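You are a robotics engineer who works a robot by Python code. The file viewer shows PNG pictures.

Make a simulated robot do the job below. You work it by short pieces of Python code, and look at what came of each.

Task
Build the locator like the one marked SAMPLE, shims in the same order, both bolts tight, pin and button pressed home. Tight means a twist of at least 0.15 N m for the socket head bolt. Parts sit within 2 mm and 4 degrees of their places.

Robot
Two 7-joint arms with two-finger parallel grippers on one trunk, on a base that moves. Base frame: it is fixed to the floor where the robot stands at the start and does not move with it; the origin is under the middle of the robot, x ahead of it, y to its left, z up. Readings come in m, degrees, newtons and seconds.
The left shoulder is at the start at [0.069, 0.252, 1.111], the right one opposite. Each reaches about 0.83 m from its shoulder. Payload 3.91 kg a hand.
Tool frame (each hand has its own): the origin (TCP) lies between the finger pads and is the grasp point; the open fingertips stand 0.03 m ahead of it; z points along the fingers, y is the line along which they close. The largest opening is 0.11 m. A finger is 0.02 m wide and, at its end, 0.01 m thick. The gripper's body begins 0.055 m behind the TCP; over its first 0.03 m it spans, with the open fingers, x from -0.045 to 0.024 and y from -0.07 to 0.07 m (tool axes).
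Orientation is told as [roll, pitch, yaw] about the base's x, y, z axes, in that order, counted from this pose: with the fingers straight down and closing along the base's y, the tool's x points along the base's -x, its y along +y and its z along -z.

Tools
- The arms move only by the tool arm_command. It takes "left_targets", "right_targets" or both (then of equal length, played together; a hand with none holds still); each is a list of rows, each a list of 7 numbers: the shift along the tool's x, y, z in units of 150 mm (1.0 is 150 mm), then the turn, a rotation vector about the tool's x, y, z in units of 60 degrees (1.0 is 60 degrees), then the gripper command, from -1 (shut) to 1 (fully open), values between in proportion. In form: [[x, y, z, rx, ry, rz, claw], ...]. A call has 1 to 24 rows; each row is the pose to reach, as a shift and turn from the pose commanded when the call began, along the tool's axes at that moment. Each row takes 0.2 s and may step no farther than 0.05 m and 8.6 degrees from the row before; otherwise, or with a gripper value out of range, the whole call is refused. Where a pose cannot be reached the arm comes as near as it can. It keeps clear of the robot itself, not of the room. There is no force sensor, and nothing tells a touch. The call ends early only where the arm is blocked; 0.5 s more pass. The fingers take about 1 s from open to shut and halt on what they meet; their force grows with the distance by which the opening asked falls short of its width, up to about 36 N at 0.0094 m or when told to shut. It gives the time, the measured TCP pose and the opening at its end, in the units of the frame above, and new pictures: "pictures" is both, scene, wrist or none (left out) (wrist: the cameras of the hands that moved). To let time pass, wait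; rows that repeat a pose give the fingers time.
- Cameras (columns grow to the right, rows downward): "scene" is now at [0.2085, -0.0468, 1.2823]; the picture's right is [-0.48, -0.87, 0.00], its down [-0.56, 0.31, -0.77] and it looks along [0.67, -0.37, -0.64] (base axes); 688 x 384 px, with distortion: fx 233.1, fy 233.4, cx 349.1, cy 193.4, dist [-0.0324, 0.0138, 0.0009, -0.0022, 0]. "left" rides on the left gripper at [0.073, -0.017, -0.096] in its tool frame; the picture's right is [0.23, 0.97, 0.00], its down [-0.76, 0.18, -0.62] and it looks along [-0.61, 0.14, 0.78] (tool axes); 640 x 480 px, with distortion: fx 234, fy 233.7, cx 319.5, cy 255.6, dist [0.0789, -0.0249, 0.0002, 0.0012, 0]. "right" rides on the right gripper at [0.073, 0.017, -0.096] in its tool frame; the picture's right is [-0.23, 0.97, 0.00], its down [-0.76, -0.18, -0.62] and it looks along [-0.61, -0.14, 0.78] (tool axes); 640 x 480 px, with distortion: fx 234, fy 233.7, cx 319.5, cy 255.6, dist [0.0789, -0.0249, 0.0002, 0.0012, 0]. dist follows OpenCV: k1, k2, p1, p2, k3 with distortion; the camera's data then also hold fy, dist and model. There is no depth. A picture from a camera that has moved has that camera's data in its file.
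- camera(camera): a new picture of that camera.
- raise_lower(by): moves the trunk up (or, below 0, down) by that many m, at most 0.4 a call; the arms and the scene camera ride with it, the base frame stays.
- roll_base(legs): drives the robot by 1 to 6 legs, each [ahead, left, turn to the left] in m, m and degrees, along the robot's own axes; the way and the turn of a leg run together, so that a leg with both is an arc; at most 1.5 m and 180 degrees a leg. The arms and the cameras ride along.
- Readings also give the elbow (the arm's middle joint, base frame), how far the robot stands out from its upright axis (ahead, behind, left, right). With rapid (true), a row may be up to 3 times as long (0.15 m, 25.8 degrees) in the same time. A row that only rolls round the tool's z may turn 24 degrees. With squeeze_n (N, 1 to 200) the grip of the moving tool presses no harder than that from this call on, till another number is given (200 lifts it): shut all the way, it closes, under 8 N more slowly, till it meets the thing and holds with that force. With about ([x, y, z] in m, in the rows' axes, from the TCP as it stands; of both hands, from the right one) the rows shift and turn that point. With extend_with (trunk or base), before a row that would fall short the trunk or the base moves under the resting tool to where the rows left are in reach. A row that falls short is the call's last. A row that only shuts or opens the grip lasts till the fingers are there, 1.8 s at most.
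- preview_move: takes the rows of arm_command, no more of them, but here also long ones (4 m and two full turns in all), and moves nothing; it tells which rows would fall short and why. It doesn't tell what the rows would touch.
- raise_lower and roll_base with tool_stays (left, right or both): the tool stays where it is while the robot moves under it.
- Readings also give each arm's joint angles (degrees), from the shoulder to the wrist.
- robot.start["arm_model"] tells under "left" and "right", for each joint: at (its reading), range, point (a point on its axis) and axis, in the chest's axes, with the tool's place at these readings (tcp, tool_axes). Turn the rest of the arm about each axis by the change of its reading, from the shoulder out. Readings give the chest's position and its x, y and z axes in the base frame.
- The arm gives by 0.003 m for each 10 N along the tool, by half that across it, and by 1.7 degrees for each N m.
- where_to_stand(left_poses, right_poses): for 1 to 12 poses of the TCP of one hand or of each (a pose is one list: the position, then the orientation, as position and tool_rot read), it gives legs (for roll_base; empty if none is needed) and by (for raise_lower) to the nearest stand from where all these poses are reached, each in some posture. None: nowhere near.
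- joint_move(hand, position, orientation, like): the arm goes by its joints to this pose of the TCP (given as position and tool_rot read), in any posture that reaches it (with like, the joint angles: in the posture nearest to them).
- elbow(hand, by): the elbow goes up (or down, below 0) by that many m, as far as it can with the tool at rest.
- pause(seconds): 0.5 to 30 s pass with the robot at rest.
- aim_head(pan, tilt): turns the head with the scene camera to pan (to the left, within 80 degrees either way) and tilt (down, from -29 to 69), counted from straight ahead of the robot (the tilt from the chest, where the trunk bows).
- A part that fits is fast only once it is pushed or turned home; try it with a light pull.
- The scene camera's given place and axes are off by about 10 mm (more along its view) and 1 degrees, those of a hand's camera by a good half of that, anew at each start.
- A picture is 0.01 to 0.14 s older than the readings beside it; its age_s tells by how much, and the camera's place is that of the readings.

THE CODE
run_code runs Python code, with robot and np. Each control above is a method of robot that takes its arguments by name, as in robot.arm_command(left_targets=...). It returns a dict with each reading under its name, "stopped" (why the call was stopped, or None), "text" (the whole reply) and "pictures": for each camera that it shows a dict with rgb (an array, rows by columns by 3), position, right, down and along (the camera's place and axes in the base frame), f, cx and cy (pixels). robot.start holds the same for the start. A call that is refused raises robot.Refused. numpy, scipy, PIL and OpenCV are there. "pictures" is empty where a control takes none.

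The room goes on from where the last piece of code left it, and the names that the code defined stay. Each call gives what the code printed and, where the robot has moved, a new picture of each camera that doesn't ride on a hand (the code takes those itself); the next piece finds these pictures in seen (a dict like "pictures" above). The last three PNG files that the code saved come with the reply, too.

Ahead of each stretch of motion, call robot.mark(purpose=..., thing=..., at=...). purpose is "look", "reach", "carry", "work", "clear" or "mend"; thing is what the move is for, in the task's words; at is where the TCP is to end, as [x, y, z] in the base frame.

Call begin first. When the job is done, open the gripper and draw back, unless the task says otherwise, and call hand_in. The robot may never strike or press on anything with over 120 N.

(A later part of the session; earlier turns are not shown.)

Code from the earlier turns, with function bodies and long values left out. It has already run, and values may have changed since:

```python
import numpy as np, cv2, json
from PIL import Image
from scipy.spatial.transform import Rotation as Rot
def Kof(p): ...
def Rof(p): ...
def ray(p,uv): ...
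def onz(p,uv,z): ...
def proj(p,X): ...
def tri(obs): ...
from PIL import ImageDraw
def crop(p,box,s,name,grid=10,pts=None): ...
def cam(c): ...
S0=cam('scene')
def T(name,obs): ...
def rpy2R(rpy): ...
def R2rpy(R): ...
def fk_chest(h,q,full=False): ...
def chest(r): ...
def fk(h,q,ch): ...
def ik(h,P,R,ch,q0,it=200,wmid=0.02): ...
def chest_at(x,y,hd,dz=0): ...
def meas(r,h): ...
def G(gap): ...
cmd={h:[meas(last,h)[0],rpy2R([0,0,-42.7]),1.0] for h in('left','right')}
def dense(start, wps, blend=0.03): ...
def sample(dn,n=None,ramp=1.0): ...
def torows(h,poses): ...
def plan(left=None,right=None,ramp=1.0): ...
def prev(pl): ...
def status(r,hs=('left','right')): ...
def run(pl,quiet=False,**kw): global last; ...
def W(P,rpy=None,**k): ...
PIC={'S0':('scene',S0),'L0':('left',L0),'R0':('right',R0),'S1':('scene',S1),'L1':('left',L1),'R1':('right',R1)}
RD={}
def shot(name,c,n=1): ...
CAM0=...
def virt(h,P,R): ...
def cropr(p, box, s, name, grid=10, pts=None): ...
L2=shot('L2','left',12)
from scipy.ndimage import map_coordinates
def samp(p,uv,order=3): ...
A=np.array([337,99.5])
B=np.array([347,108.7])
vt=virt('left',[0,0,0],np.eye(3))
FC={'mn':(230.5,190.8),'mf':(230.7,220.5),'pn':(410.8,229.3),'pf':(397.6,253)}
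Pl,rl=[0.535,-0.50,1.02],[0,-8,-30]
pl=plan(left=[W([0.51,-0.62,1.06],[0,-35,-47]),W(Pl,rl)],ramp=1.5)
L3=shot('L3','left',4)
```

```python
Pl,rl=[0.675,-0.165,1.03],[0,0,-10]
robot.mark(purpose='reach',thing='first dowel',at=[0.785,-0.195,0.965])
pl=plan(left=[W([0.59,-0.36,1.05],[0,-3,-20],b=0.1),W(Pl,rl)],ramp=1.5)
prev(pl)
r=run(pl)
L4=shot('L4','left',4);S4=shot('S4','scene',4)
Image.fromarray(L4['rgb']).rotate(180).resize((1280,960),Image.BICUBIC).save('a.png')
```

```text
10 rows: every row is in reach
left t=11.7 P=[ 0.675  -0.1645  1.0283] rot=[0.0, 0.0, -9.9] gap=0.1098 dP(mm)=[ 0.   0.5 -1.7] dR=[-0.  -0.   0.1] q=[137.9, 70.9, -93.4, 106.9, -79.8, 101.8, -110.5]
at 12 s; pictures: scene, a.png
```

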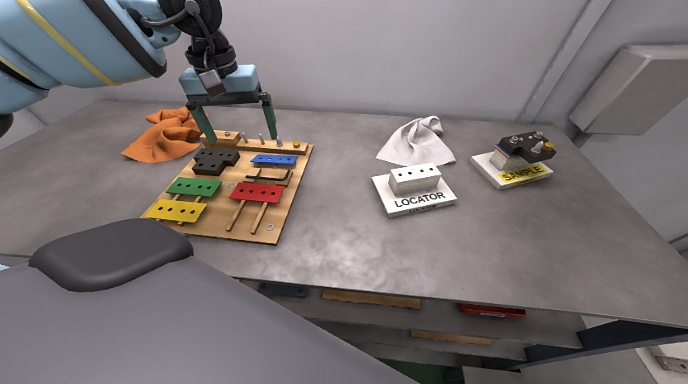

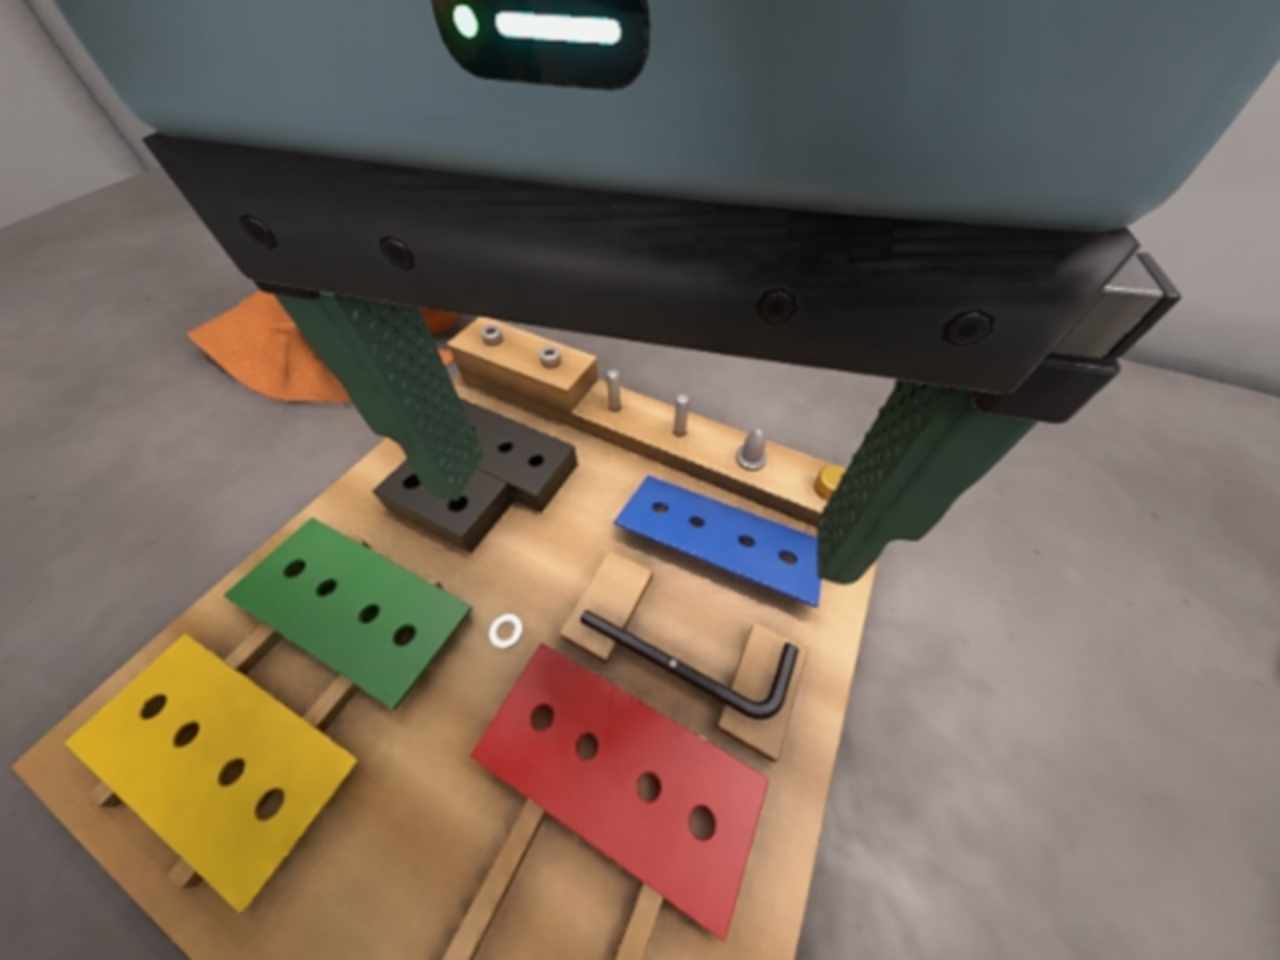

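```python
from scipy.optimize import least_squares
for n in ['L2','L3','L4']:
    p=PIC[n][1];P,R=meas(RD[n],'left');print(n,R.T@(p['position']-P),np.degrees(Rot.from_matrix(R.T@Rof(p)@CAM0['left'][1].T).as_rotvec()), 'fk-meas',fk('left',RD[n]['left_joint angles'],chest(RD[n]))[0]-P)
for n in ['S1','S3','S4']: print(n,{k:v for k,v in PIC[n][1].items() if k in('position','right','along')})
def blob(p,uv,r,bright=False,depth=0.4):
    im=p['rgb'].astype(float).max(2) if not bright else p['rgb'].astype(float).min(2)
    uv=np.array(uv,float)
    for it in range(4):
        g=np.arange(-r*1.6,r*1.6+.01,0.25);X,Y=np.meshgrid(g,g);D=np.hypot(X,Y)
        I=map_coordinates(im,[uv[1]+Y,uv[0]+X],order=1,mode='nearest')
        ring=(D>r*1.05)&(D<r*1.5)
        A=np.stack([np.ones(ring.sum()),X[ring],Y[ring]],1);c=np.linalg.lstsq(A,I[ring],rcond=None)[0];bg=c[0]+c[1]*X+c[2]*Y
        dd=(I-bg) if bright else (bg-I)/bg
        m=D<=r*1.1;mx=dd[m].max()
        w=np.clip((dd-0.15*mx)/(depth*mx),0,1)*m
        uv=uv+np.array([(w*X).sum(),(w*Y).sum()])/w.sum()
    return uv
un=lambda X,Y:(639.5-X/2,479.5-Y/2)
OBS={}
def addb(pic,names,uvs,r,sig=0.3,**k):
    for n,uv in zip(names,uvs):
        if uv is None: continue
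        q=blob(PIC[pic][1],uv,r,**k) if r else np.array(uv,float)
        if np.linalg.norm(q-uv)>2: print('far',pic,n,q-uv)
        OBS[(pic,n)]=(q,sig)
N4=lambda s:[s+str(i) for i in(1,2,3,4)]
addb('S0',N4('red'),[(297.4,202.4),(306.5,202.2),(317.9,201.6),(326.8,201.2)],3)
addb('S0',N4('grn'),[(236.4,205.5),(245.6,205.1),(257.4,204.5),(266.5,204)],3)
addb('S0',N4('yel'),[(228.3,226.6),(238.3,226.1),(251,225.4),(261.2,224.8)],3)
addb('S0',N4('blk')+['tg1','tg2'],[(246.3,177.5),(254.3,177.2),(264.8,176.7),(272.7,176.4),(249.6,186.8),(262.3,186.2)],2.5)
addb('S0',N4('loc'),[(427.8,172.2),(434,170.2),(442.2,167.7),(448.4,165.7)],2.3)
addb('S1',N4('loc'),[(399.6,175),(409.3,173.4),(421.2,171.1),(430.5,169.4)],3)
addb('S4',N4('loc'),[(399.6,174.3),(409.3,172.6),(421.2,170.4),(430.5,168.6)],3)
addb('L4',N4('red'),[un(542,717),un(587,746),un(649,786),un(702,822)],10)
addb('L4',N4('grn'),[un(294,568),un(326,587),un(369,613),un(404,635)],7.5)
addb('L4',N4('yel'),[un(153,706),un(186,734),un(231,772),un(269,803)],10)
addb('L4',['blk3','blk4'],[un(505,447),un(536,461)],5.5)
addb('L4',N4('blu'),[un(660,507),un(697,521),un(747,541),un(788,557)],6)
addb('L4',['w2','bolt1','bolt2'],[un(506,631),un(491,332),un(549,353)],0,0.5)
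addb('L3',N4('loc'),[un(515,613),un(574,600),un(645,585),un(698,574)],8)
addb('L3',['blu3','blu4'],[un(42,474),un(82,478)],6,0.5)
addb('L1',N4('red')[::-1],[(499.3,172.3),(514.2,170.8),(533.7,168.8),(549,167.3)],5)
addb('L1',['grn4','grn3','yel4'],[(603.3,161.6),(618.7,160),(631.5,112)],5.3)
addb('L1',N4('blk')[::-1]+['tg2','tg1'],[(569,223.2),(582.6,222.2),(600,221),(613.5,219.9),(597,200),(618,198.3)],4.5)
addb('L1',N4('blu')[::-1],[(474.2,233.4),(486.8,232),(503.3,230),(516.3,228.5)],3.5)
addb('L1',['w1','w2','bolt2','bolt1'],[(503.3,116.5),(563,175.8),(576.6,256.6),(604.3,254.7)],0,0.5)
addb('L1',N4('loc')[::-1],[(298.5,242.5),(309,237.5),(323.5,231.5),(334.5,226.5)],3.5)
addb('L0',['red4']+N4('grn')[::-1]+N4('yel')[::-1]+N4('blk')[::-1]+['tg2','tg1'],[(168,202.4),(246.7,244),(256.6,249.4),(268.7,255.8),(277.7,260.7),(263,220.5),(273.4,226.5),(285.8,234),(295,239.6),(224.4,277),(234,281.5),(245.5,286.7),(254.3,290.5),(241.7,269.5),(255.4,276)],3.5)
addb('L0',['w1','w2'],[(173.3,157.2),(226.5,239.4)],0,0.5)
addb('R0',N4('red')[::-1]+['grn4','grn3','grn2','loc1','loc2'],[(364,264.4),(373,265.8),(383.5,267.5),(392.6,268.5),(422.3,272.8),(431,274),(442,275.7),(248.5,275.7),(239.2,277)],3)
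addb('R0',['w1','w2'],[(366.2,234.7),(402.8,273.6)],0,0.5)
addb('S0',['w1','w2'],[(335,227.3),(283,200.5)],0,0.5)
crop(S4,(140,125,320,245),7,'a.png')
cropr(L4,(200,160,420,330),6,'b.png')
cropr(L3,(240,100,430,230),6,'c.png')
```

```text
L2 [ 0.0731 -0.0171 -0.0943] [-0.0533 -0.1348  0.0174] fk-meas [ 0.0004 -0.0007 -0.0011]
L3 [ 0.0726 -0.017  -0.0949] [ 0.019  -0.109   0.1118] fk-meas [ 0.0013 -0.0004  0.0009]
L4 [ 0.0718 -0.0162 -0.0962] [0.0852 0.0005 0.0036] fk-meas [-0.0012  0.0012 -0.0019]
S1 {'position': array([ 0.2432, -0.2597,  1.2695]), 'right': array([-0.3028, -0.9531,  0.    ]), 'along': array([ 0.6393, -0.2031, -0.7416])}
S3 {'position': array([ 0.2429, -0.2595,  1.2702]), 'right': array([-0.3028, -0.953 ,  0.    ]), 'along': array([ 0.6393, -0.2032, -0.7416])}
S4 {'position': array([ 0.2438, -0.2607,  1.2663]), 'right': array([-0.3029, -0.953 , -0.0002]), 'along': array([ 0.6393, -0.203 , -0.7417])}
at 12 s; pictures: a.png, b.png, c.png
```

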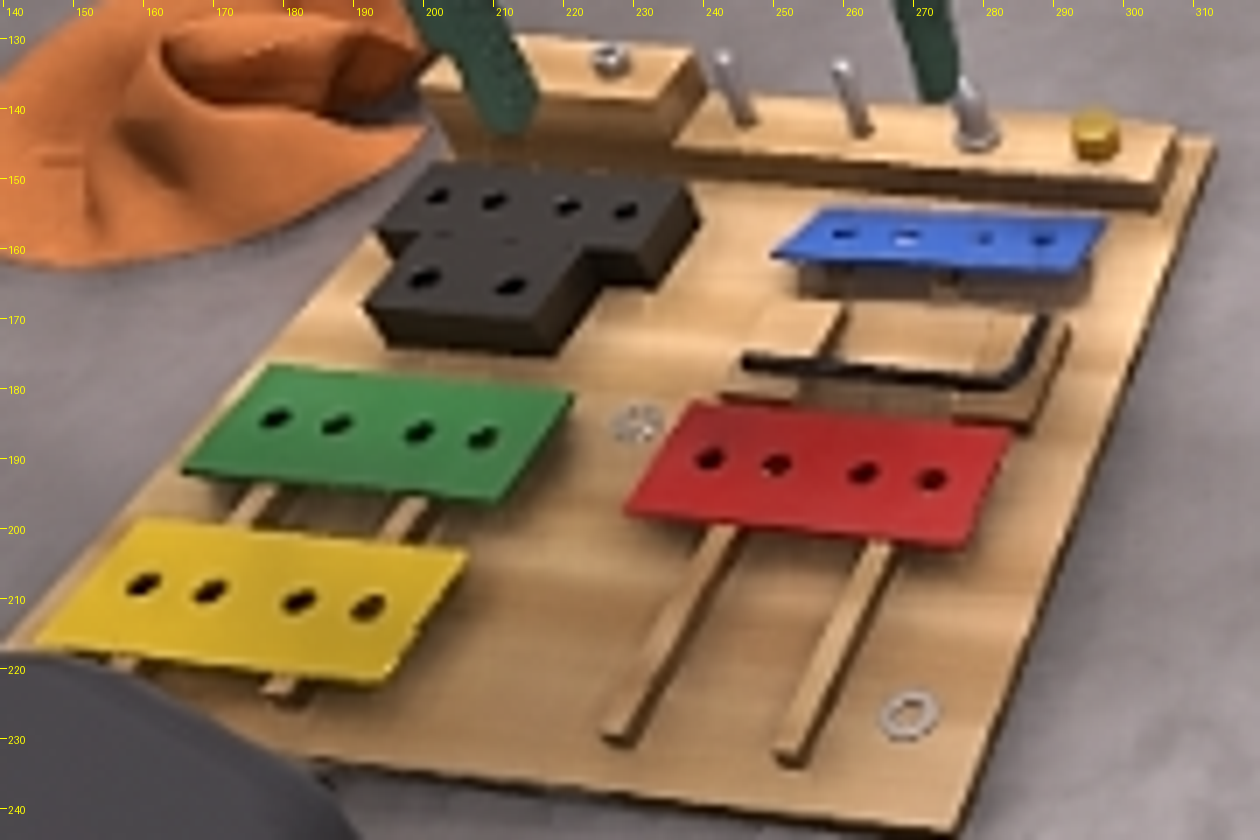

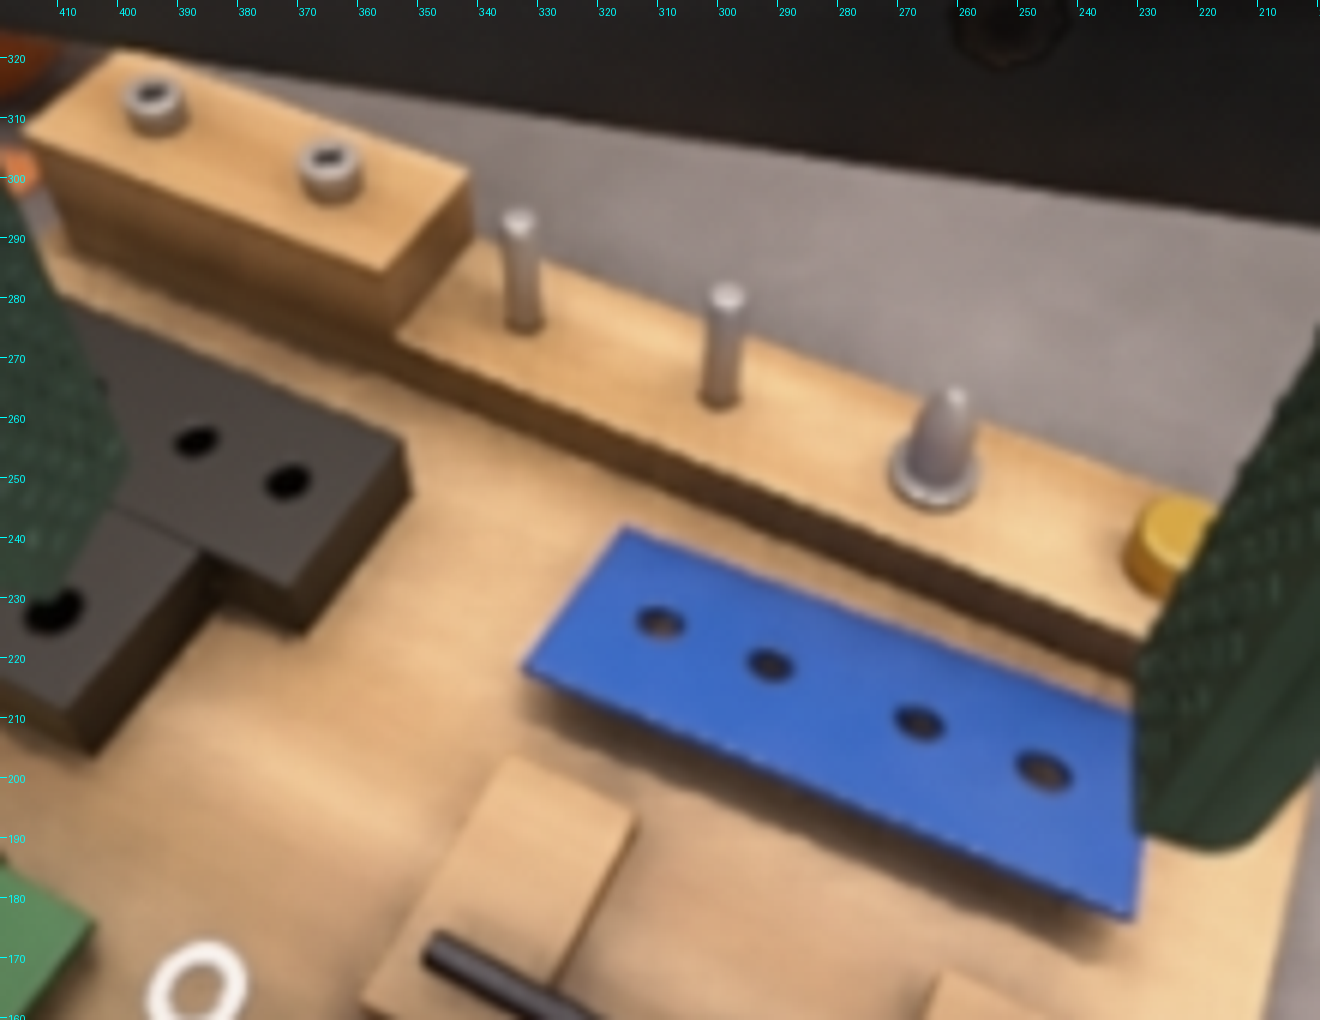

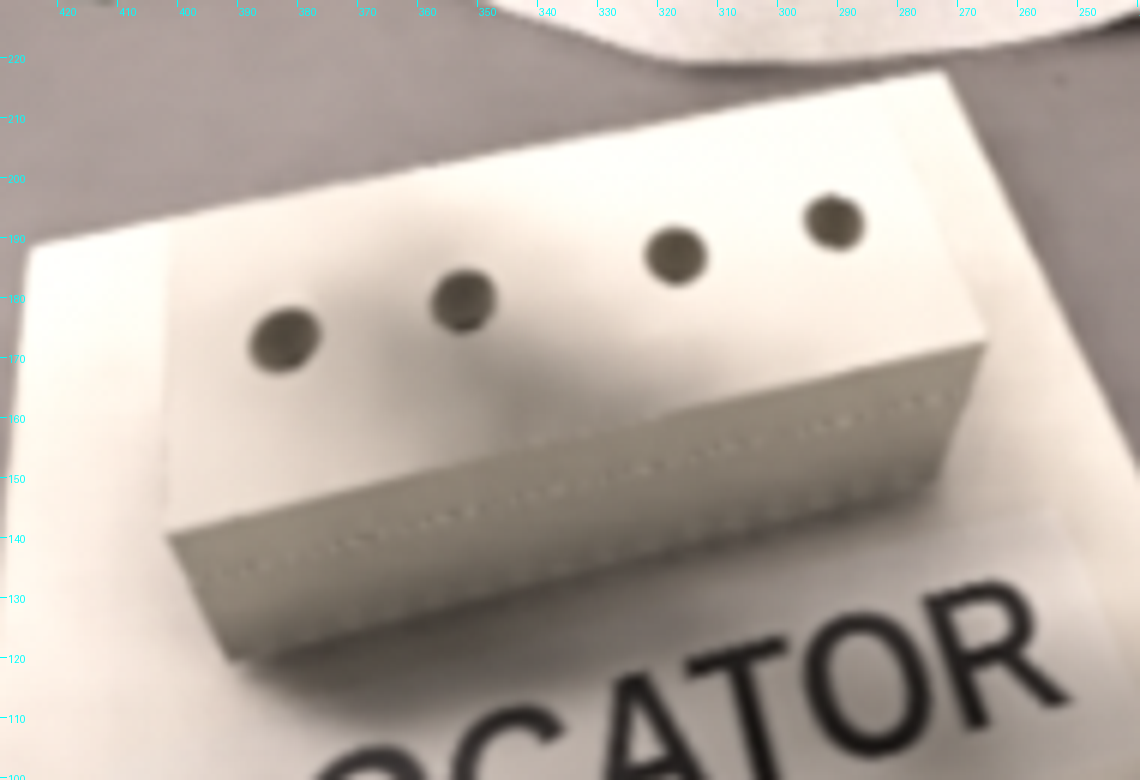

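```python
addb('S4',N4('red'),[(240.8,189.8),(250.4,190.8),(262.8,192),(272.6,192.9)],3)
addb('S4',N4('grn'),[(178.8,184.2),(187.5,185.2),(199.3,186.2),(208.3,187)],3)
addb('S4',N4('yel'),[(160,207.8),(169.5,209),(182.2,210.3),(192,211.2)],3.2)
addb('S4',N4('blk')+['tg1','tg2'],[(202,152.5),(210,153.2),(220.5,154),(228.7,154.6),(200.2,164.2),(212.3,165.3)],2.7)
addb('S4',['w1','w2','bolt2','d1top','d2top'],[(269.3,226.5),(230.5,185),(226.5,132.3),(242.6,132.6),(259.6,134)],0,0.5)
addb('L4',['bolt1','bolt2','d1top','d2top','pintop'],[(394,313.8),(364.6,303.2),(333,293.3),(298.2,280.7),(260,263.8)],0,0.5)
addb('L1',['d1top','d2top','pintop'],[(550.3,259),(523.6,261),(496,260.8)],0,0.6)
addb('S0',['d1top','d2top','bolt1','bolt2'],[(281,156.2),(297,156),(249,158.8),(265,158.2)],0,0.6)
a_=np.radians(13.16);b_=np.radians(38.55)
def nominal(s):
    r_=np.array([s*np.sin(a_),np.cos(a_),0]);f_=np.array([-np.cos(a_),s*np.sin(a_),0]);z_=np.array([0,0,1.])
    al=f_*np.sin(b_)+z_*np.cos(b_);dn=np.cross(al,r_);return np.stack([r_,dn,al],1)
CAM0={'left':(np.array([0.0728,-0.017,-0.0956]),nominal(1)),'right':(np.array([0.0728,0.017,-0.0956]),nominal(-1))}
print(CAM0)
def toolof(p,h='left'):
    R=Rof(p)@CAM0[h][1].T;return p['position']-R@CAM0[h][0],R
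MNT={c:np.zeros(6) for c in('scene','left','right')}
def apply(p,m,e=None,b=None):
    R=Rof(p);P=np.array(p['position'],float)
    P=P+R@m[:3];R=R@Rot.from_rotvec(m[3:]).as_matrix()
    if e is not None: P=P+e[:3];R=Rot.from_rotvec(e[3:]).as_matrix()@R
    if b is not None:
        Rb=Rot.from_rotvec([0,0,b[2]]).as_matrix();P=Rb@P+np.array([b[0],b[1],0]);R=Rb@R
    q=dict(p);q.update(position=P,right=R[:,0],down=R[:,1],along=R[:,2]);return q
def fproj(p,X):
    Xc=(np.atleast_2d(X)-p['position'])@np.stack([p['right'],p['down'],p['along']],1);x=Xc[:,0]/Xc[:,2];y=Xc[:,1]/Xc[:,2]
    k1,k2,p1,p2,k3=p['dist'];r2=x*x+y*y;f=1+k1*r2+k2*r2*r2
    return np.stack([p['f']*(x*f+2*p1*x*y+p2*(r2+2*x*x))+p['cx'],p['fy']*(y*f+p1*(r2+2*y*y)+2*p2*x*y)+p['cy']],1)
FOBS=[((230.5,190.8),0.1098,1,-1),((230.7,220.5),0.1098,-1,-1),((410.8,229.3),0.1098,1,1),((397.6,253),0.1098,-1,1)]
PT={};ERR={};BO=np.zeros(3);FING=np.array([0.0095,0.0,0.03])
def BA(sp=0.0002,sr=0.02,show=True,extra=None,fsig=(0.001,0.001,0.001)):
    global BO,FING
    cnt={}
    for (pic,n) in OBS: cnt[n]=cnt.get(n,0)+1
    names=[n for n in cnt if cnt[n]>1];pics=sorted({pic for pic,n in OBS if n in names})
    for n in names:
        if n not in PT: PT[n]=tri([(PIC[pic][1],OBS[(pic,m)][0]) for pic,m in OBS if m==n])[0]
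    by={pic:[(names.index(n),)+OBS[(p_,n)] for p_,n in OBS if p_==pic and n in names] for pic in pics}
    cs=['scene','left','right'];x0=np.r_[np.concatenate([MNT[c] for c in cs]),BO,FING,np.zeros(6*len(pics)),np.concatenate([PT[n] for n in names])]
    o=24+6*len(pics);vt=virt('left',[0,0,0],np.eye(3))
    def res(x,det=False):
        X=x[o:].reshape(-1,3);out=[];D={}
        for i,pic in enumerate(pics):
            c,p=PIC[pic];k=cs.index(c);e=x[24+6*i:30+6*i]
            q=apply(p,x[6*k:6*k+6],e,x[18:21] if pic[1:]=='0' else None)
            d=fproj(q,X[[t[0] for t in by[pic]]])-np.array([t[1] for t in by[pic]]);D[pic]=d
            out+=[(d/np.array([t[2] for t in by[pic]])[:,None]).ravel(),e[:3]/sp,e[3:]/np.radians(sr)]
        q=apply(vt,x[6:12]);f=x[21:24]
        d=fproj(q,np.array([[sx*f[0],sy*(g/2+f[1]),f[2]] for uv,g,sx,sy in FOBS]))-np.array([t[0] for t in FOBS]);D['fing']=d
        out+=[d.ravel()/0.5,(f-np.array([0.01,0,0.03]))/np.array(fsig)]
        out+=[x[0:3]/0.01,x[3:6]/np.radians(1),x[6:9]/0.005,x[9:12]/np.radians(.6),x[12:15]/0.005,x[15:18]/np.radians(.6),x[18:20]/0.003,x[20:21]/np.radians(.2)]
        if extra: out.append(extra(dict(zip(names,X))))
        return D if det else np.concatenate(out)
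    s=least_squares(res,x0,loss='soft_l1',f_scale=1.5,x_scale=1e-3,max_nfev=40);x=s.x
    for k,c in enumerate(cs): MNT[c]=x[6*k:6*k+6].copy()
    BO=x[18:21].copy();FING=x[21:24].copy()
    for i,pic in enumerate(pics): ERR[pic]=x[24+6*i:30+6*i].copy()
    for n,X in zip(names,x[o:].reshape(-1,3)): PT[n]=X.copy()
    cov=np.linalg.inv(s.jac.T@s.jac);sd=np.sqrt(np.diag(cov))
    if show:
        print('cost',s.cost,'n',len(s.fun),len(x))
        for k,c in enumerate(cs): print(c,(MNT[c][:3]*1e3).round(2),np.degrees(MNT[c][3:]).round(2),'sd',(sd[6*k:6*k+3]*1e3).round(2),np.degrees(sd[6*k+3:6*k+6]).round(2))
        print('BO',BO,'FING',FING,sd[21:24])
        for pic,d in res(x,True).items(): print(pic,'rms',np.sqrt((d**2).mean()).round(2),'max',np.abs(d).max().round(2),'' if pic=='fing' else ((ERR[pic][:3]*1e3).round(2),np.degrees(ERR[pic][3:]).round(2)))
    return {n:sd[o+3*i:o+3*i+3] for i,n in enumerate(names)}
def C(name):
    c,p=PIC[name];return apply(p,MNT[c],ERR.get(name),BO if name[1:]=='0' else None)
sd=BA()
for n in PT: print(n,PT[n],(sd[n]*1e3).round(1))
```

```text
{'left': (array([ 0.0728, -0.017 , -0.0956]), array([[ 0.2277, -0.7615, -0.6068],
       [ 0.9737,  0.1781,  0.1419],
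       [ 0.    , -0.6232,  0.7821]])), 'right': (array([ 0.0728,  0.017 , -0.0956]), array([[-0.2277, -0.7615, -0.6068],
       [ 0.9737, -0.1781, -0.1419],
       [ 0.    , -0.6232,  0.7821]]))}
cost 25.533532297528385 n 370 171
scene [ -2.67   7.28 -11.99] [ 0.11 -0.61 -0.58] sd [1.33 1.54 1.48] [0.16 0.15 0.09]
left [-3.65 -1.79 -1.44] [-0.38  0.72 -0.04] sd [0.23 0.67 1.26] [0.08 0.06 0.05]
right [0.86 2.1  0.52] [-0.37 -0.19 -0.04] sd [2.76 4.01 1.78] [0.41 0.26 0.13]
BO [ 0.0004  0.0011 -0.0013] FING [0.0097 0.     0.0299] [0.0002 0.0005 0.001 ]
L0 rms 0.18 max 0.53 (array([ 0.12, -0.02,  0.1 ]), array([-0.  , -0.01,  0.  ]))
L1 rms 0.2 max 0.81 (array([-0.09, -0.01,  0.01]), array([ 0.01,  0.  , -0.01]))
L3 rms 0.12 max 0.22 (array([0.06, 0.01, 0.08]), array([ 0.  , -0.  ,  0.01]))
L4 rms 0.11 max 0.34 (array([-0.09, -0.01, -0.21]), array([-0.  ,  0.01,  0.  ]))
R0 rms 0.2 max 0.75 (array([0., 0., 0.]), array([-0., -0., -0.]))
S0 rms 0.17 max 0.71 (array([-0.12,  0.02, -0.04]), array([ 0.  ,  0.01, -0.  ]))
S1 rms 0.04 max 0.09 (array([0.02, 0.01, 0.01]), array([ 0., -0.,  0.]))
S4 rms 0.1 max 0.37 (array([ 0.1 , -0.01,  0.02]), array([ 0.  , -0.01, -0.  ]))
fing rms 0.16 max 0.34 
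red1 [ 0.6342 -0.1271  0.8978] [0.8 0.4 1.6]
red2 [ 0.6254 -0.1473  0.898 ] [0.7 0.4 1.6]
red3 [ 0.614  -0.1729  0.8977] [0.7 0.3 1.6]
red4 [ 0.6051 -0.193   0.8975] [0.7 0.3 1.6]
grn1 [0.6923 0.0079 0.8995] [0.9 0.7 1.7]
grn2 [ 0.6835 -0.0121  0.8994] [0.8 0.6 1.7]
grn3 [ 0.672  -0.0378  0.8993] [0.8 0.6 1.7]
grn4 [ 0.6632 -0.0578  0.8991] [0.8 0.5 1.7]
yel1 [0.6314 0.0347 0.897 ] [0.7 0.7 1.7]
yel2 [0.6224 0.0146 0.8971] [0.7 0.6 1.7]
yel3 [ 0.611  -0.0109  0.8968] [0.7 0.6 1.6]
yel4 [ 0.6021 -0.0311  0.8969] [0.7 0.5 1.6]
blk1 [ 0.7926 -0.0315  0.9051] [1.8 1.  2. ]
blk2 [ 0.7807 -0.0534  0.9068] [1.3 0.7 1.8]
blk3 [ 0.7692 -0.0791  0.9068] [1.2 0.6 1.8]
blk4 [ 0.7603 -0.0992  0.9067] [1.2 0.5 1.8]
tg1 [ 0.7421 -0.0342  0.9067] [1.2 0.7 1.8]
tg2 [ 0.7292 -0.0635  0.9065] [1.2 0.6 1.8]
loc1 [ 0.5436 -0.4585  0.9361] [1.1 0.4 1.9]
loc2 [ 0.5426 -0.4805  0.936 ] [1.2 0.4 2. ]
loc3 [ 0.5414 -0.5085  0.936 ] [1.4 0.6 2.3]
loc4 [ 0.5403 -0.5305  0.9362] [1.5 0.9 2.6]
blu1 [ 0.7391 -0.1724  0.8967] [1.2 0.5 1.8]
blu2 [ 0.7313 -0.1929  0.8967] [1.1 0.4 1.8]
blu3 [ 0.7217 -0.2193  0.8962] [0.9 0.4 1.5]
blu4 [ 0.7138 -0.2399  0.8961] [0.9 0.4 1.5]
w2 [ 0.6707 -0.0997  0.8863] [1.  0.6 1.9]
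bolt1 [ 0.8469 -0.0561  0.93  ] [2.8 1.5 2.5]
bolt2 [ 0.8297 -0.0979  0.929 ] [2.6 1.1 2.3]
w1 [ 0.5268 -0.1782  0.8861] [0.9 0.5 1.8]
d1top [ 0.8106 -0.1403  0.932 ] [2.5 0.8 2.4]
d2top [ 0.7918 -0.1823  0.9319] [2.  0.6 2.2]
pintop [ 0.7715 -0.2245  0.9284] [1.8 0.6 2.1]
at 12 s; pictures: none, as the robot has not moved
```

```python
def ortho(p,c,yaw,half,res,name=None,step=10,gain=1,marks=None,ex=None,ey=None):
    # view from above at the plane through c; picture up = ahead (yaw), left = left; labels in mm (a ahead, l left)
    ca=np.array([np.cos(np.radians(yaw)),np.sin(np.radians(yaw)),0]) if ex is None else ex
    cl=np.array([-np.sin(np.radians(yaw)),np.cos(np.radians(yaw)),0]) if ey is None else ey
    ha,hl=half;A=np.arange(ha,-ha,-res);L=np.arange(hl,-hl,-res);AA,LL=np.meshgrid(A,L,indexing='ij')
    X=np.array(c)+(AA[...,None]*ca+LL[...,None]*cl)*1e-3
    uv=fproj(p,X.reshape(-1,3)).reshape(len(A),len(L),2).astype(np.float32)
    im=cv2.remap(p['rgb'],uv[...,0],uv[...,1],cv2.INTER_CUBIC)
    im=Image.fromarray(np.clip(im.astype(float)*gain,0,255).astype(np.uint8));d=ImageDraw.Draw(im)
    if step:
        for a in np.arange(-(ha//step)*step,ha,step): Y=(ha-a)/res;d.line([0,Y,8,Y],fill=(0,255,255));d.text((10,Y-5),f'{a:g}',fill=(0,255,255))
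        for l in np.arange(-(hl//step)*step,hl,step): Xp=(hl-l)/res;d.line([Xp,0,Xp,8],fill=(0,255,255));d.text((Xp+2,8),f'{l:g}',fill=(0,255,255))
    for m in marks or []:
        a,l,r_=m;Y=(ha-a)/res;Xp=(hl-l)/res;r_=max(r_/res,1.5);d.ellipse([Xp-r_,Y-r_,Xp+r_,Y+r_],outline=(255,0,255))
    if name: im.save(name)
    return im
def frame(s):
    H=np.array([PT[s+str(i)] for i in(1,2,3,4)]);u=np.array([36,14,-14,-36.]);c=H.mean(0);d=(u@(H-c))/(u@u)
    return c,np.degrees(np.arctan2(d[1],d[0]))-90,np.linalg.norm(d)*1e3,np.degrees(np.arcsin(d[2]/np.linalg.norm(d)))
for s in('red','yel','grn','blu','blk','loc'): print(s,frame(s))
def stack(ims,name,vert=True):
    Wd=max(i.width for i in ims) if vert else sum(i.width for i in ims);Ht=sum(i.height for i in ims) if vert else max(i.height for i in ims)
    o=Image.new('RGB',(Wd,Ht));k=0
    for i in ims:
        o.paste(i,(0,k) if vert else (k,0));k+=i.height if vert else i.width
    o.save(name)
c,y,_,_=frame('red');i1=ortho(C('L4'),c,y,(35,65),0.1)
c,y,_,_=frame('loc');i2=ortho(C('L3'),c,y,(28,65),0.1)
stack([i1,i2],'a.png')
c,y,_,_=frame('blu');stack([ortho(C(n),c,y,(40,70),0.14) for n in('L4','L3')],'b.png')
stack([ortho(C(n),PT[w],-24,(12,12),0.05,step=2) for n,w in(('L4','w2'),('L1','w1'))],'c.png',False)
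```

```text
red (array([ 0.6197, -0.1601,  0.8977]), np.float64(-23.850277130428324), np.float64(1.0008965097417246), np.float64(0.315115599994749))
yel (array([0.6167, 0.0018, 0.897 ]), np.float64(-23.959509004652546), np.float64(0.9996832712775426), np.float64(0.12729071484903745))
grn (array([ 0.6777, -0.0249,  0.8993]), np.float64(-23.878538299420967), np.float64(0.9980779242574686), np.float64(0.3338109001734467))
blu (array([ 0.7265, -0.2061,  0.8964]), np.float64(-20.47583934059061), np.float64(1.0007030709312372), np.float64(0.4981351845182676))
blk (array([ 0.7757, -0.0658,  0.9064]), np.float64(-25.303285811985248), np.float64(1.0365194559794457), np.float64(-1.0685590104859002))
loc (array([ 0.542 , -0.4945,  0.9361]), np.float64(-2.668815221313494), np.float64(1.0003133362598604), np.float64(-0.06639279255759914))
at 12 s; pictures: a.png, b.png, c.png
```

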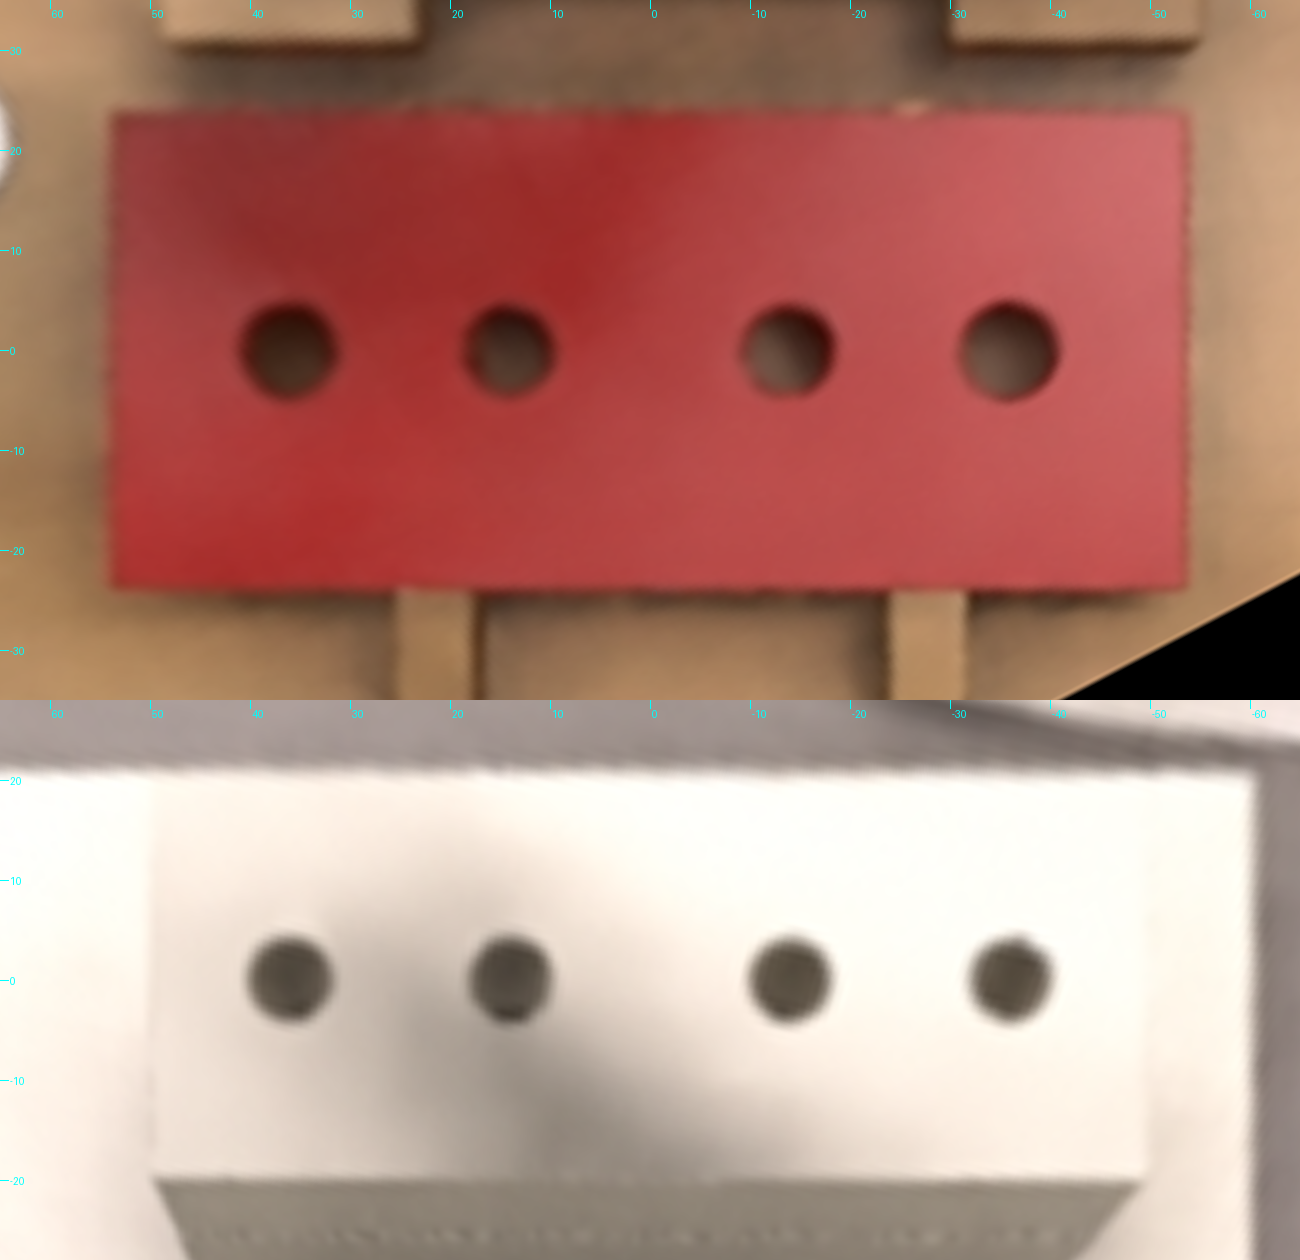

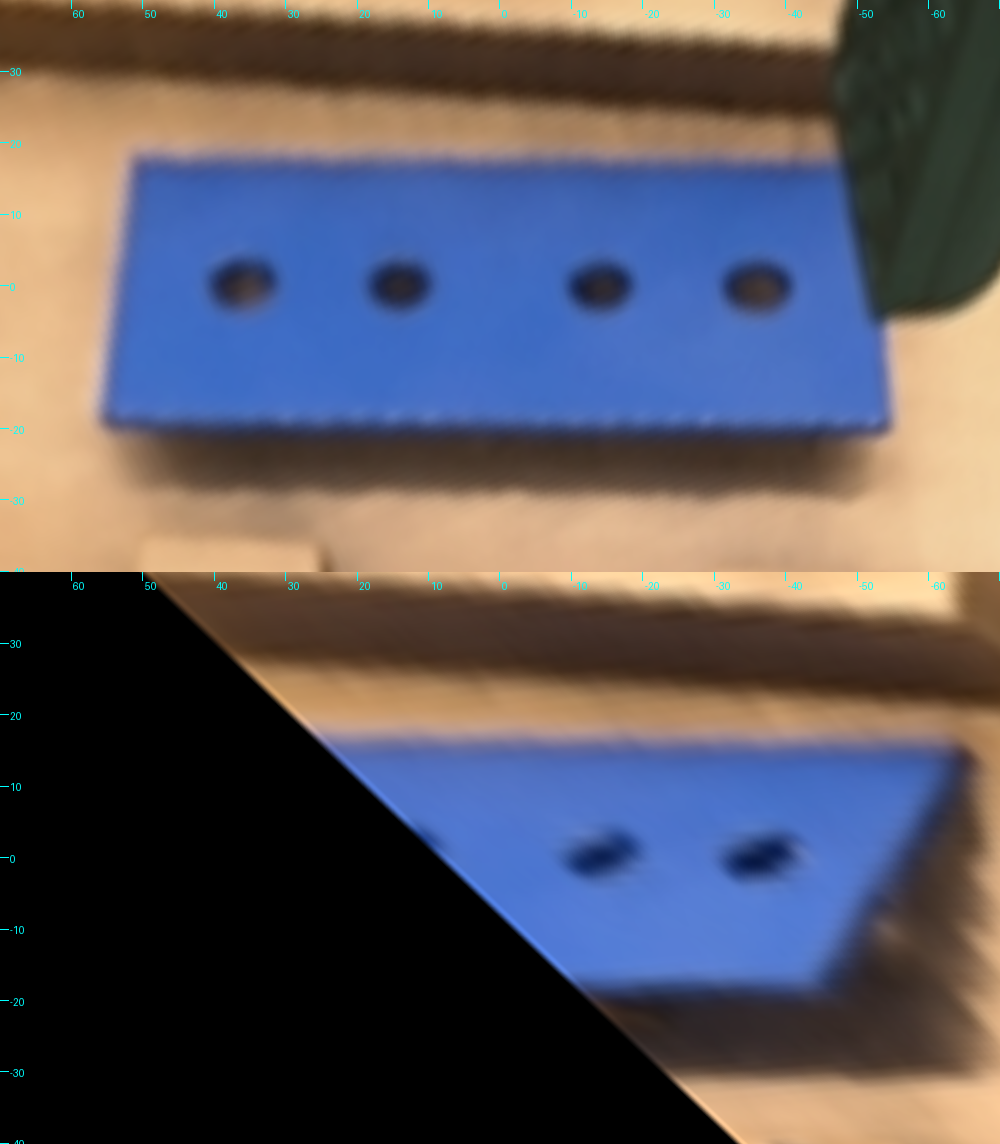

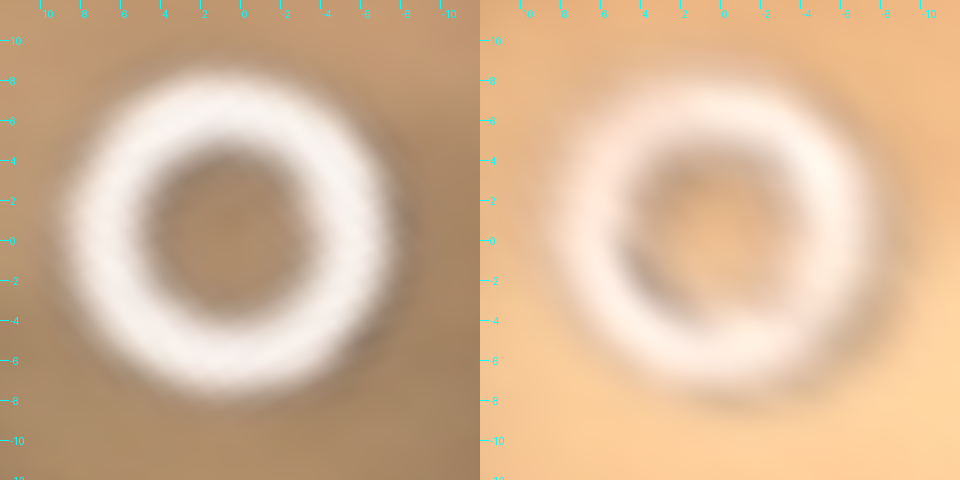

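```python
def TC(name,obs,store=True):
    X,e=tri([(C(n),uv) for n,uv in obs]);b=toB(X);print(name,X,'board',b.round(1),e)
    if store: GE[name]=X
    return X
GE={}
yB=-23.9;eA=np.array([np.cos(np.radians(yB)),np.sin(np.radians(yB)),0]);eL=np.array([-eA[1],eA[0],0]);OB=np.array([0.6197,-0.1601,0.0])
def toB(X): X=np.array(X)-OB;return np.array([X@eA,X@eL,X[2]])*1e3
def frB(a,l,z): return OB+(a*eA+l*eL+np.array([0,0,z]))*1e-3
TC('bluFL',[('L4',(332.4,218.8)),('L1',(534.5,218.3)),('S4',(249.7,160.7)),('S0',(294,179))])
TC('bluFR',[('L4',(230.5,176.5)),('L1',(468.2,226)),('S4',(294,163.3)),('S0',(333,176.8))])
TC('bluBL',[('L4',(315.3,242)),('L1',(519.5,234.8)),('S4',(257,154))])
TC('bluBR',[('L1',(460,241.2)),('S4',(298,155.6)),('L3',un(157,462))])
TC('hiFL',[('L4',(415.5,307.7)),('L1',(621.5,243.7)),('S0',(239.5,164.2))])
TC('hiFR',[('L4',(356,284.7)),('L1',(564.5,248)),('S0',(272.7,163.2)),('S4',(233,138.6))])
TC('hiBR',[('L4',(341,300.7)),('L1',(555.3,262.3)),('S0',(274.8,156.5)),('S4',(238.3,131.3))])
TC('loFL',[('L4',(353.8,273.6)),('L1',(556.5,241.7)),('S4',(235.5,145))])
TC('loFR',[('L1',(452.5,249)),('S4',(305,150.3)),('S0',(337.3,166.3)),('L3',un(183,437))])
TC('loBR',[('L1',(448.5,262.5)),('S4',(307.3,142.5)),('L3',un(225,402))])
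TC('boardBR',[('S4',(313.3,144.7)),('L3',un(273,410)),('S0',(340.5,162))])
TC('boardFR',[('S0',(346,238.5)),('L0',(164.5,127.8)),('L1',(494,89.5))])
TC('keytip',[('L4',un(583,616)),('L1',(541,192.7)),('S4',(245.5,176)),('S0',(296.5,191.5))])
TC('keyshort',[('L4',un(792,645)),('L1',(474.5,214.8)),('S4',(288.5,169.3))])
TC('rail',[('L1',(533,96.7)),('S4',(252.7,231.5)),('S0',(323.5,232))])
TC('blkTR',[('L4',(352.5,256.3)),('L1',(554.3,232.3))])
TC('blkFR',[('L4',(371,231)),('L1',(566,212.7))])
TC('tgFR',[('L4',(408,211.3)),('L1',(591.5,192.5))])
for n in ['d1top','d2top','pintop','bolt1','bolt2','w1','w2','blk2','blk3','tg1','tg2','yel1','yel4','grn1','grn4']: print(n,toB(PT[n]).round(1))
cropr(L3,(540,200,640,310),11,'a.png');crop(S4,(240,145,310,180),16,'b.png',grid=5);crop(S0,(285,165,345,195),18,'c.png',grid=5)
```

```text
bluFL [ 0.7241 -0.1482  0.904 ] board [ 90.7  53.2 904. ] [array([-0. , -0.5]), array([0.4, 0.8]), array([-0.1,  0.1]), array([0.1, 0.3])]
bluFR [ 0.6873 -0.2494  0.9004] board [ 97.9 -54.3 900.4] [array([-0.3, -0.3]), array([-0.3,  0.7]), array([-0.7,  0.1]), array([0.3, 0.2])]
bluBL [ 0.7658 -0.1637  0.8898] board [135.   55.8 889.8] [array([ 0.5, -0.3]), array([0.2, 0.3]), array([0.3, 0.1])]
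bluBR [ 0.7278 -0.2645  0.8889] board [141.1 -51.7 888.9] [array([-0.4,  0.5]), array([-0.1,  0.3]), array([ 0.7, -0.1])]
hiFL [ 0.8398 -0.0274  0.9237] board [147.5 210.4 923.7] [array([ 0.4, -0.5]), array([0.1, 0.7]), array([0.1, 0.2])]
hiFR [ 0.8038 -0.1127  0.9223] board [149.1 117.9 922.3] [array([-0.5, -0.4]), array([0.3, 0.4]), array([-0.1, -0.1]), array([-0.1,  0.3])]
hiBR [ 0.8327 -0.1269  0.9245] board [181.3 116.6 924.5] [array([0.3, 0. ]), array([0.3, 0.1]), array([0. , 0.1]), array([ 0.3, -0. ])]
loFL [ 0.8032 -0.1126  0.9032] board [148.5 117.8 903.2] [array([-0. , -0.4]), array([0.2, 0.4]), array([-0. ,  0.2])]
loFR [ 0.7295 -0.2836  0.9013] board [150.5 -68.4 901.3] [array([-0.1,  0.7]), array([-0.6,  0. ]), array([ 0.3, -0. ]), array([-0.1, -1.1])]
loBR [ 0.7601 -0.2966  0.9027] board [183.7 -68.  902.7] [array([0.1, 0. ]), array([ 0. , -0.2]), array([-0.1, -0.5])]
boardBR [ 0.7697 -0.3128  0.8855] board [199.  -78.8 885.5] [array([ 0. , -0.2]), array([-0.1, -0.6]), array([-0.1, -0.1])]
boardFR [ 0.4873 -0.1857  0.8835] board [-110.7  -77.   883.5] [array([0.3, 0.6]), array([-0.4,  0.2]), array([0.7, 0.5])]
keytip [ 0.6752 -0.1379  0.9001] board [ 41.7  42.8 900.1] [array([ 0.4, -0.3]), array([0.1, 0.2]), array([0.3, 0.1]), array([-0.1, -0.1])]
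keyshort [ 0.6691 -0.2352  0.8989] board [ 75.6 -48.6 898.9] [array([-0.4, -0.3]), array([0.3, 0.7]), array([-0. ,  0.5])]
rail [ 0.5182 -0.1476  0.8946] board [-97.8 -29.6 894.6] [array([0.4, 1.1]), array([-0.5,  0.1]), array([0.6, 0.5])]
blkTR [ 0.7737 -0.1186  0.9045] board [124.  100.4 904.5] [array([ 0.3, -0.4]), array([-0.1,  0.3])]
blkFR [ 0.7374 -0.1028  0.9028] board [ 84.4 100.1 902.8] [array([ 0.7, -0.6]), array([-0.4,  0.6])]
tgFR [ 0.7119 -0.0702  0.9031] board [ 47.9 119.6 903.1] [array([ 0.2, -0.1]), array([-0.1,  0.1])]
d1top [166.5  95.4 932. ]
d2top [166.3  49.4 931.9]
pintop [164.9   2.7 928.4]
bolt1 [165.5 187.2 930. ]
bolt2 [166.8 142.  929. ]
w1 [-77.6 -54.2 886.1]
w2 [ 22.2  75.9 886.3]
blk2 [104.  162.8 906.8]
blk3 [103.9 134.6 906.8]
tg1 [ 60.9 164.7 906.7]
tg2 [ 60.9 132.7 906.5]
yel1 [-68.3 182.8 897. ]
yel4 [-68.3 110.8 896.9]
grn1 [ -1.7 183.  899.5]
grn4 [ -1.7 111.2 899.1]
at 12 s; pictures: a.png, b.png, c.png
```

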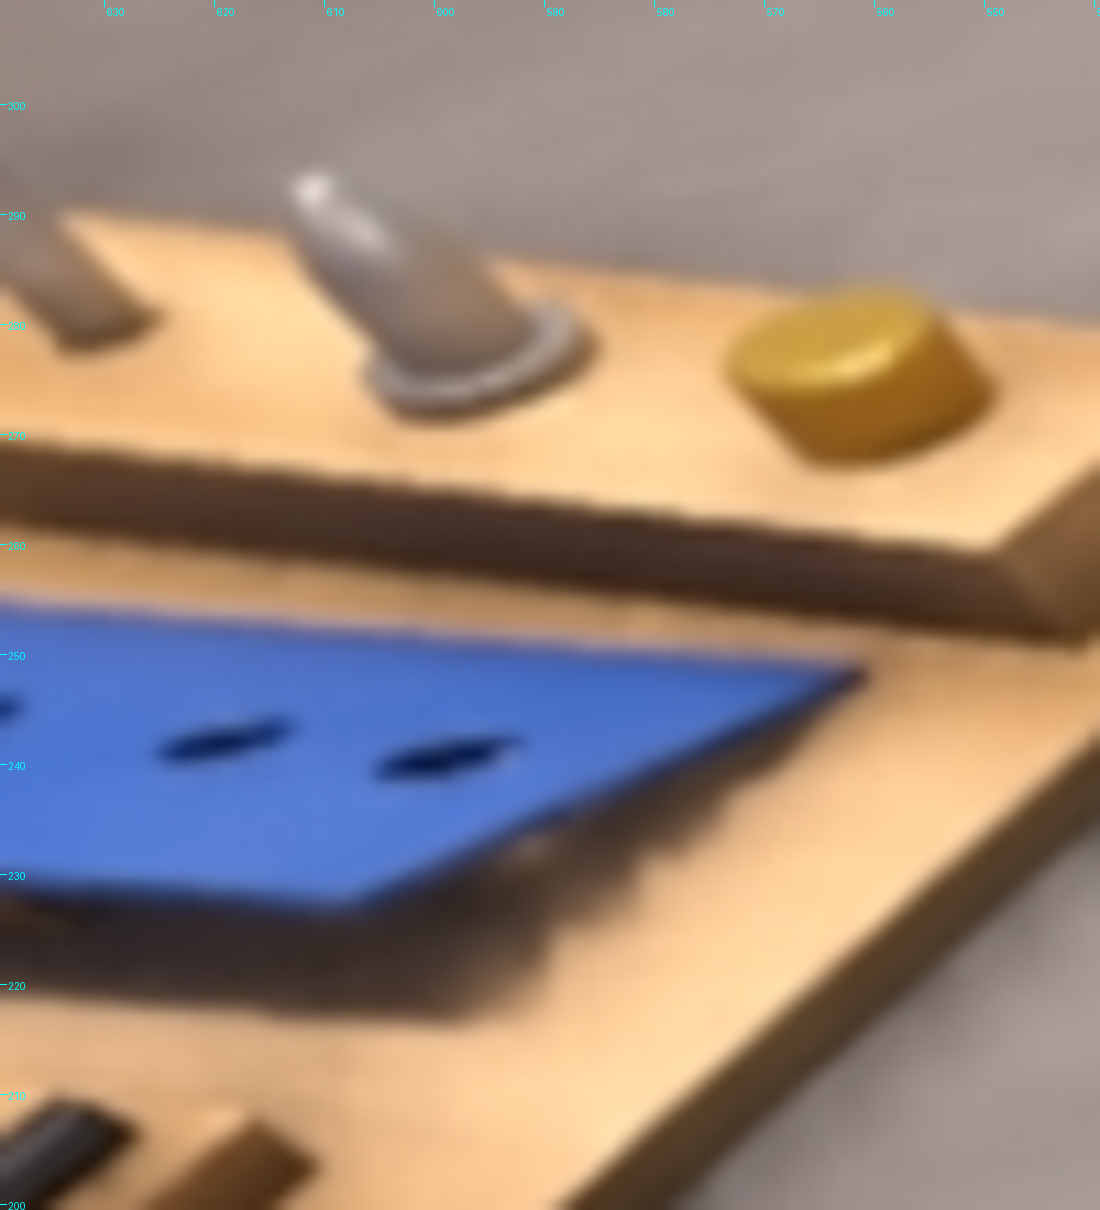

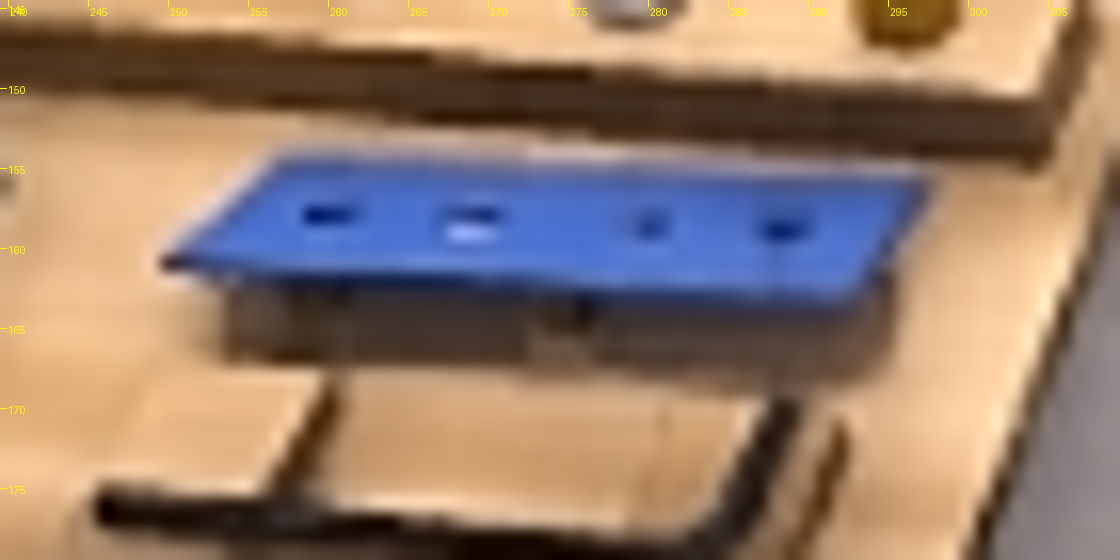

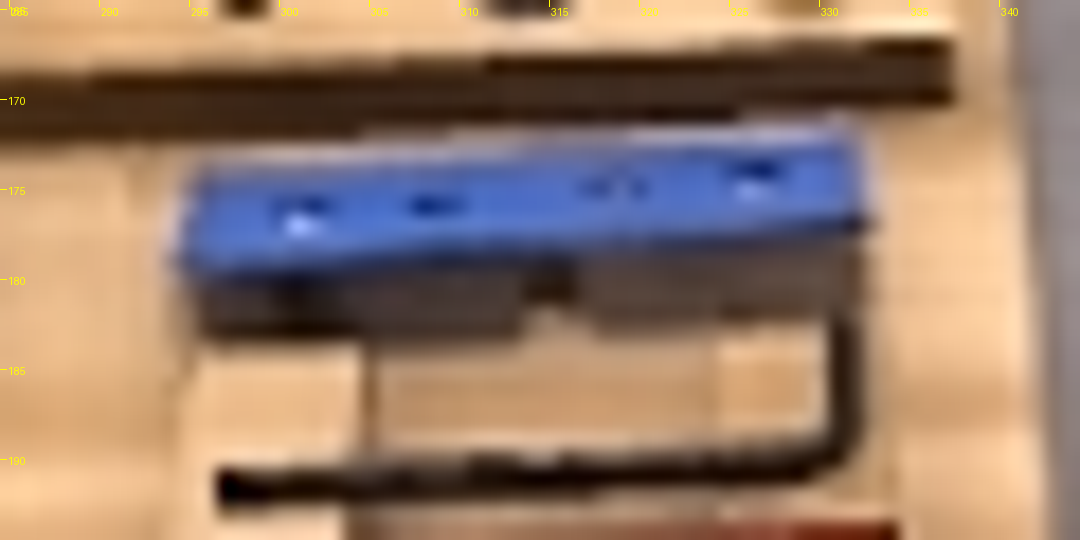

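```python
def now(name=None,n=3):
    p=shot(name or '_','left',n);P,R=toolof(p)
    print('tool',P,R2rpy(R).round(2),'-cmd mm',((P-cmd['left'][0])*1e3).round(2),np.degrees(Rot.from_matrix(R@cmd['left'][1].T).as_rotvec()).round(2))
    return P,R
def go(*wps,ramp=1.5,check=False,**kw):
    pl=plan(left=list(wps),ramp=ramp)
    if check:
        r=prev(pl)
        if 'every row is in reach' not in r['text']: raise Exception('not in reach')
    return run(pl,**kw)
for n in['L2','L3','L4']: P,R=toolof(PIC[n][1]);print(n,P,R2rpy(R).round(2))
d2=frB(166.3,49.4,932)
robot.mark(purpose='reach',thing='right dowel',at=[d2[0],d2[1],0.948])
go(W([d2[0]-0.01,d2[1],1.0],[0,0,-22],g=G(0.03)),W([d2[0],d2[1],0.975],[0,0,-24],g=G(0.022),v=0.02),check=True)
P,R=now('L5',4)
Image.fromarray(PIC['L5'][1]['rgb']).rotate(180).resize((1280,960),Image.BICUBIC).save('a.png')
```

```text
L2 [ 0.505  -0.6859  1.0531] [ -0.15 -49.94 -54.54]
L3 [ 0.5344 -0.4996  1.0187] [ -0.23  -8.21 -30.22]
L4 [ 0.6759 -0.164   1.0287] [-0.11  0.1  -9.91]
6 rows: every row is in reach
left t=13.6 P=[ 0.7895 -0.1814  0.9746] rot=[-0.2, 0.0, -23.8] gap=0.0216 dP(mm)=[-2.3  0.9 -0.4] dR=[-0.18  0.08  0.2 ] q=[129.3, 61.1, -96.0, 78.6, -85.5, 93.8, -143.8]
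tool [ 0.7907 -0.1812  0.9738] [ -0.3   -0.02 -23.79] -cmd mm [-1.06  1.13 -1.17] [-0.28  0.11  0.21]
at 14 s; pictures: scene, a.png
```

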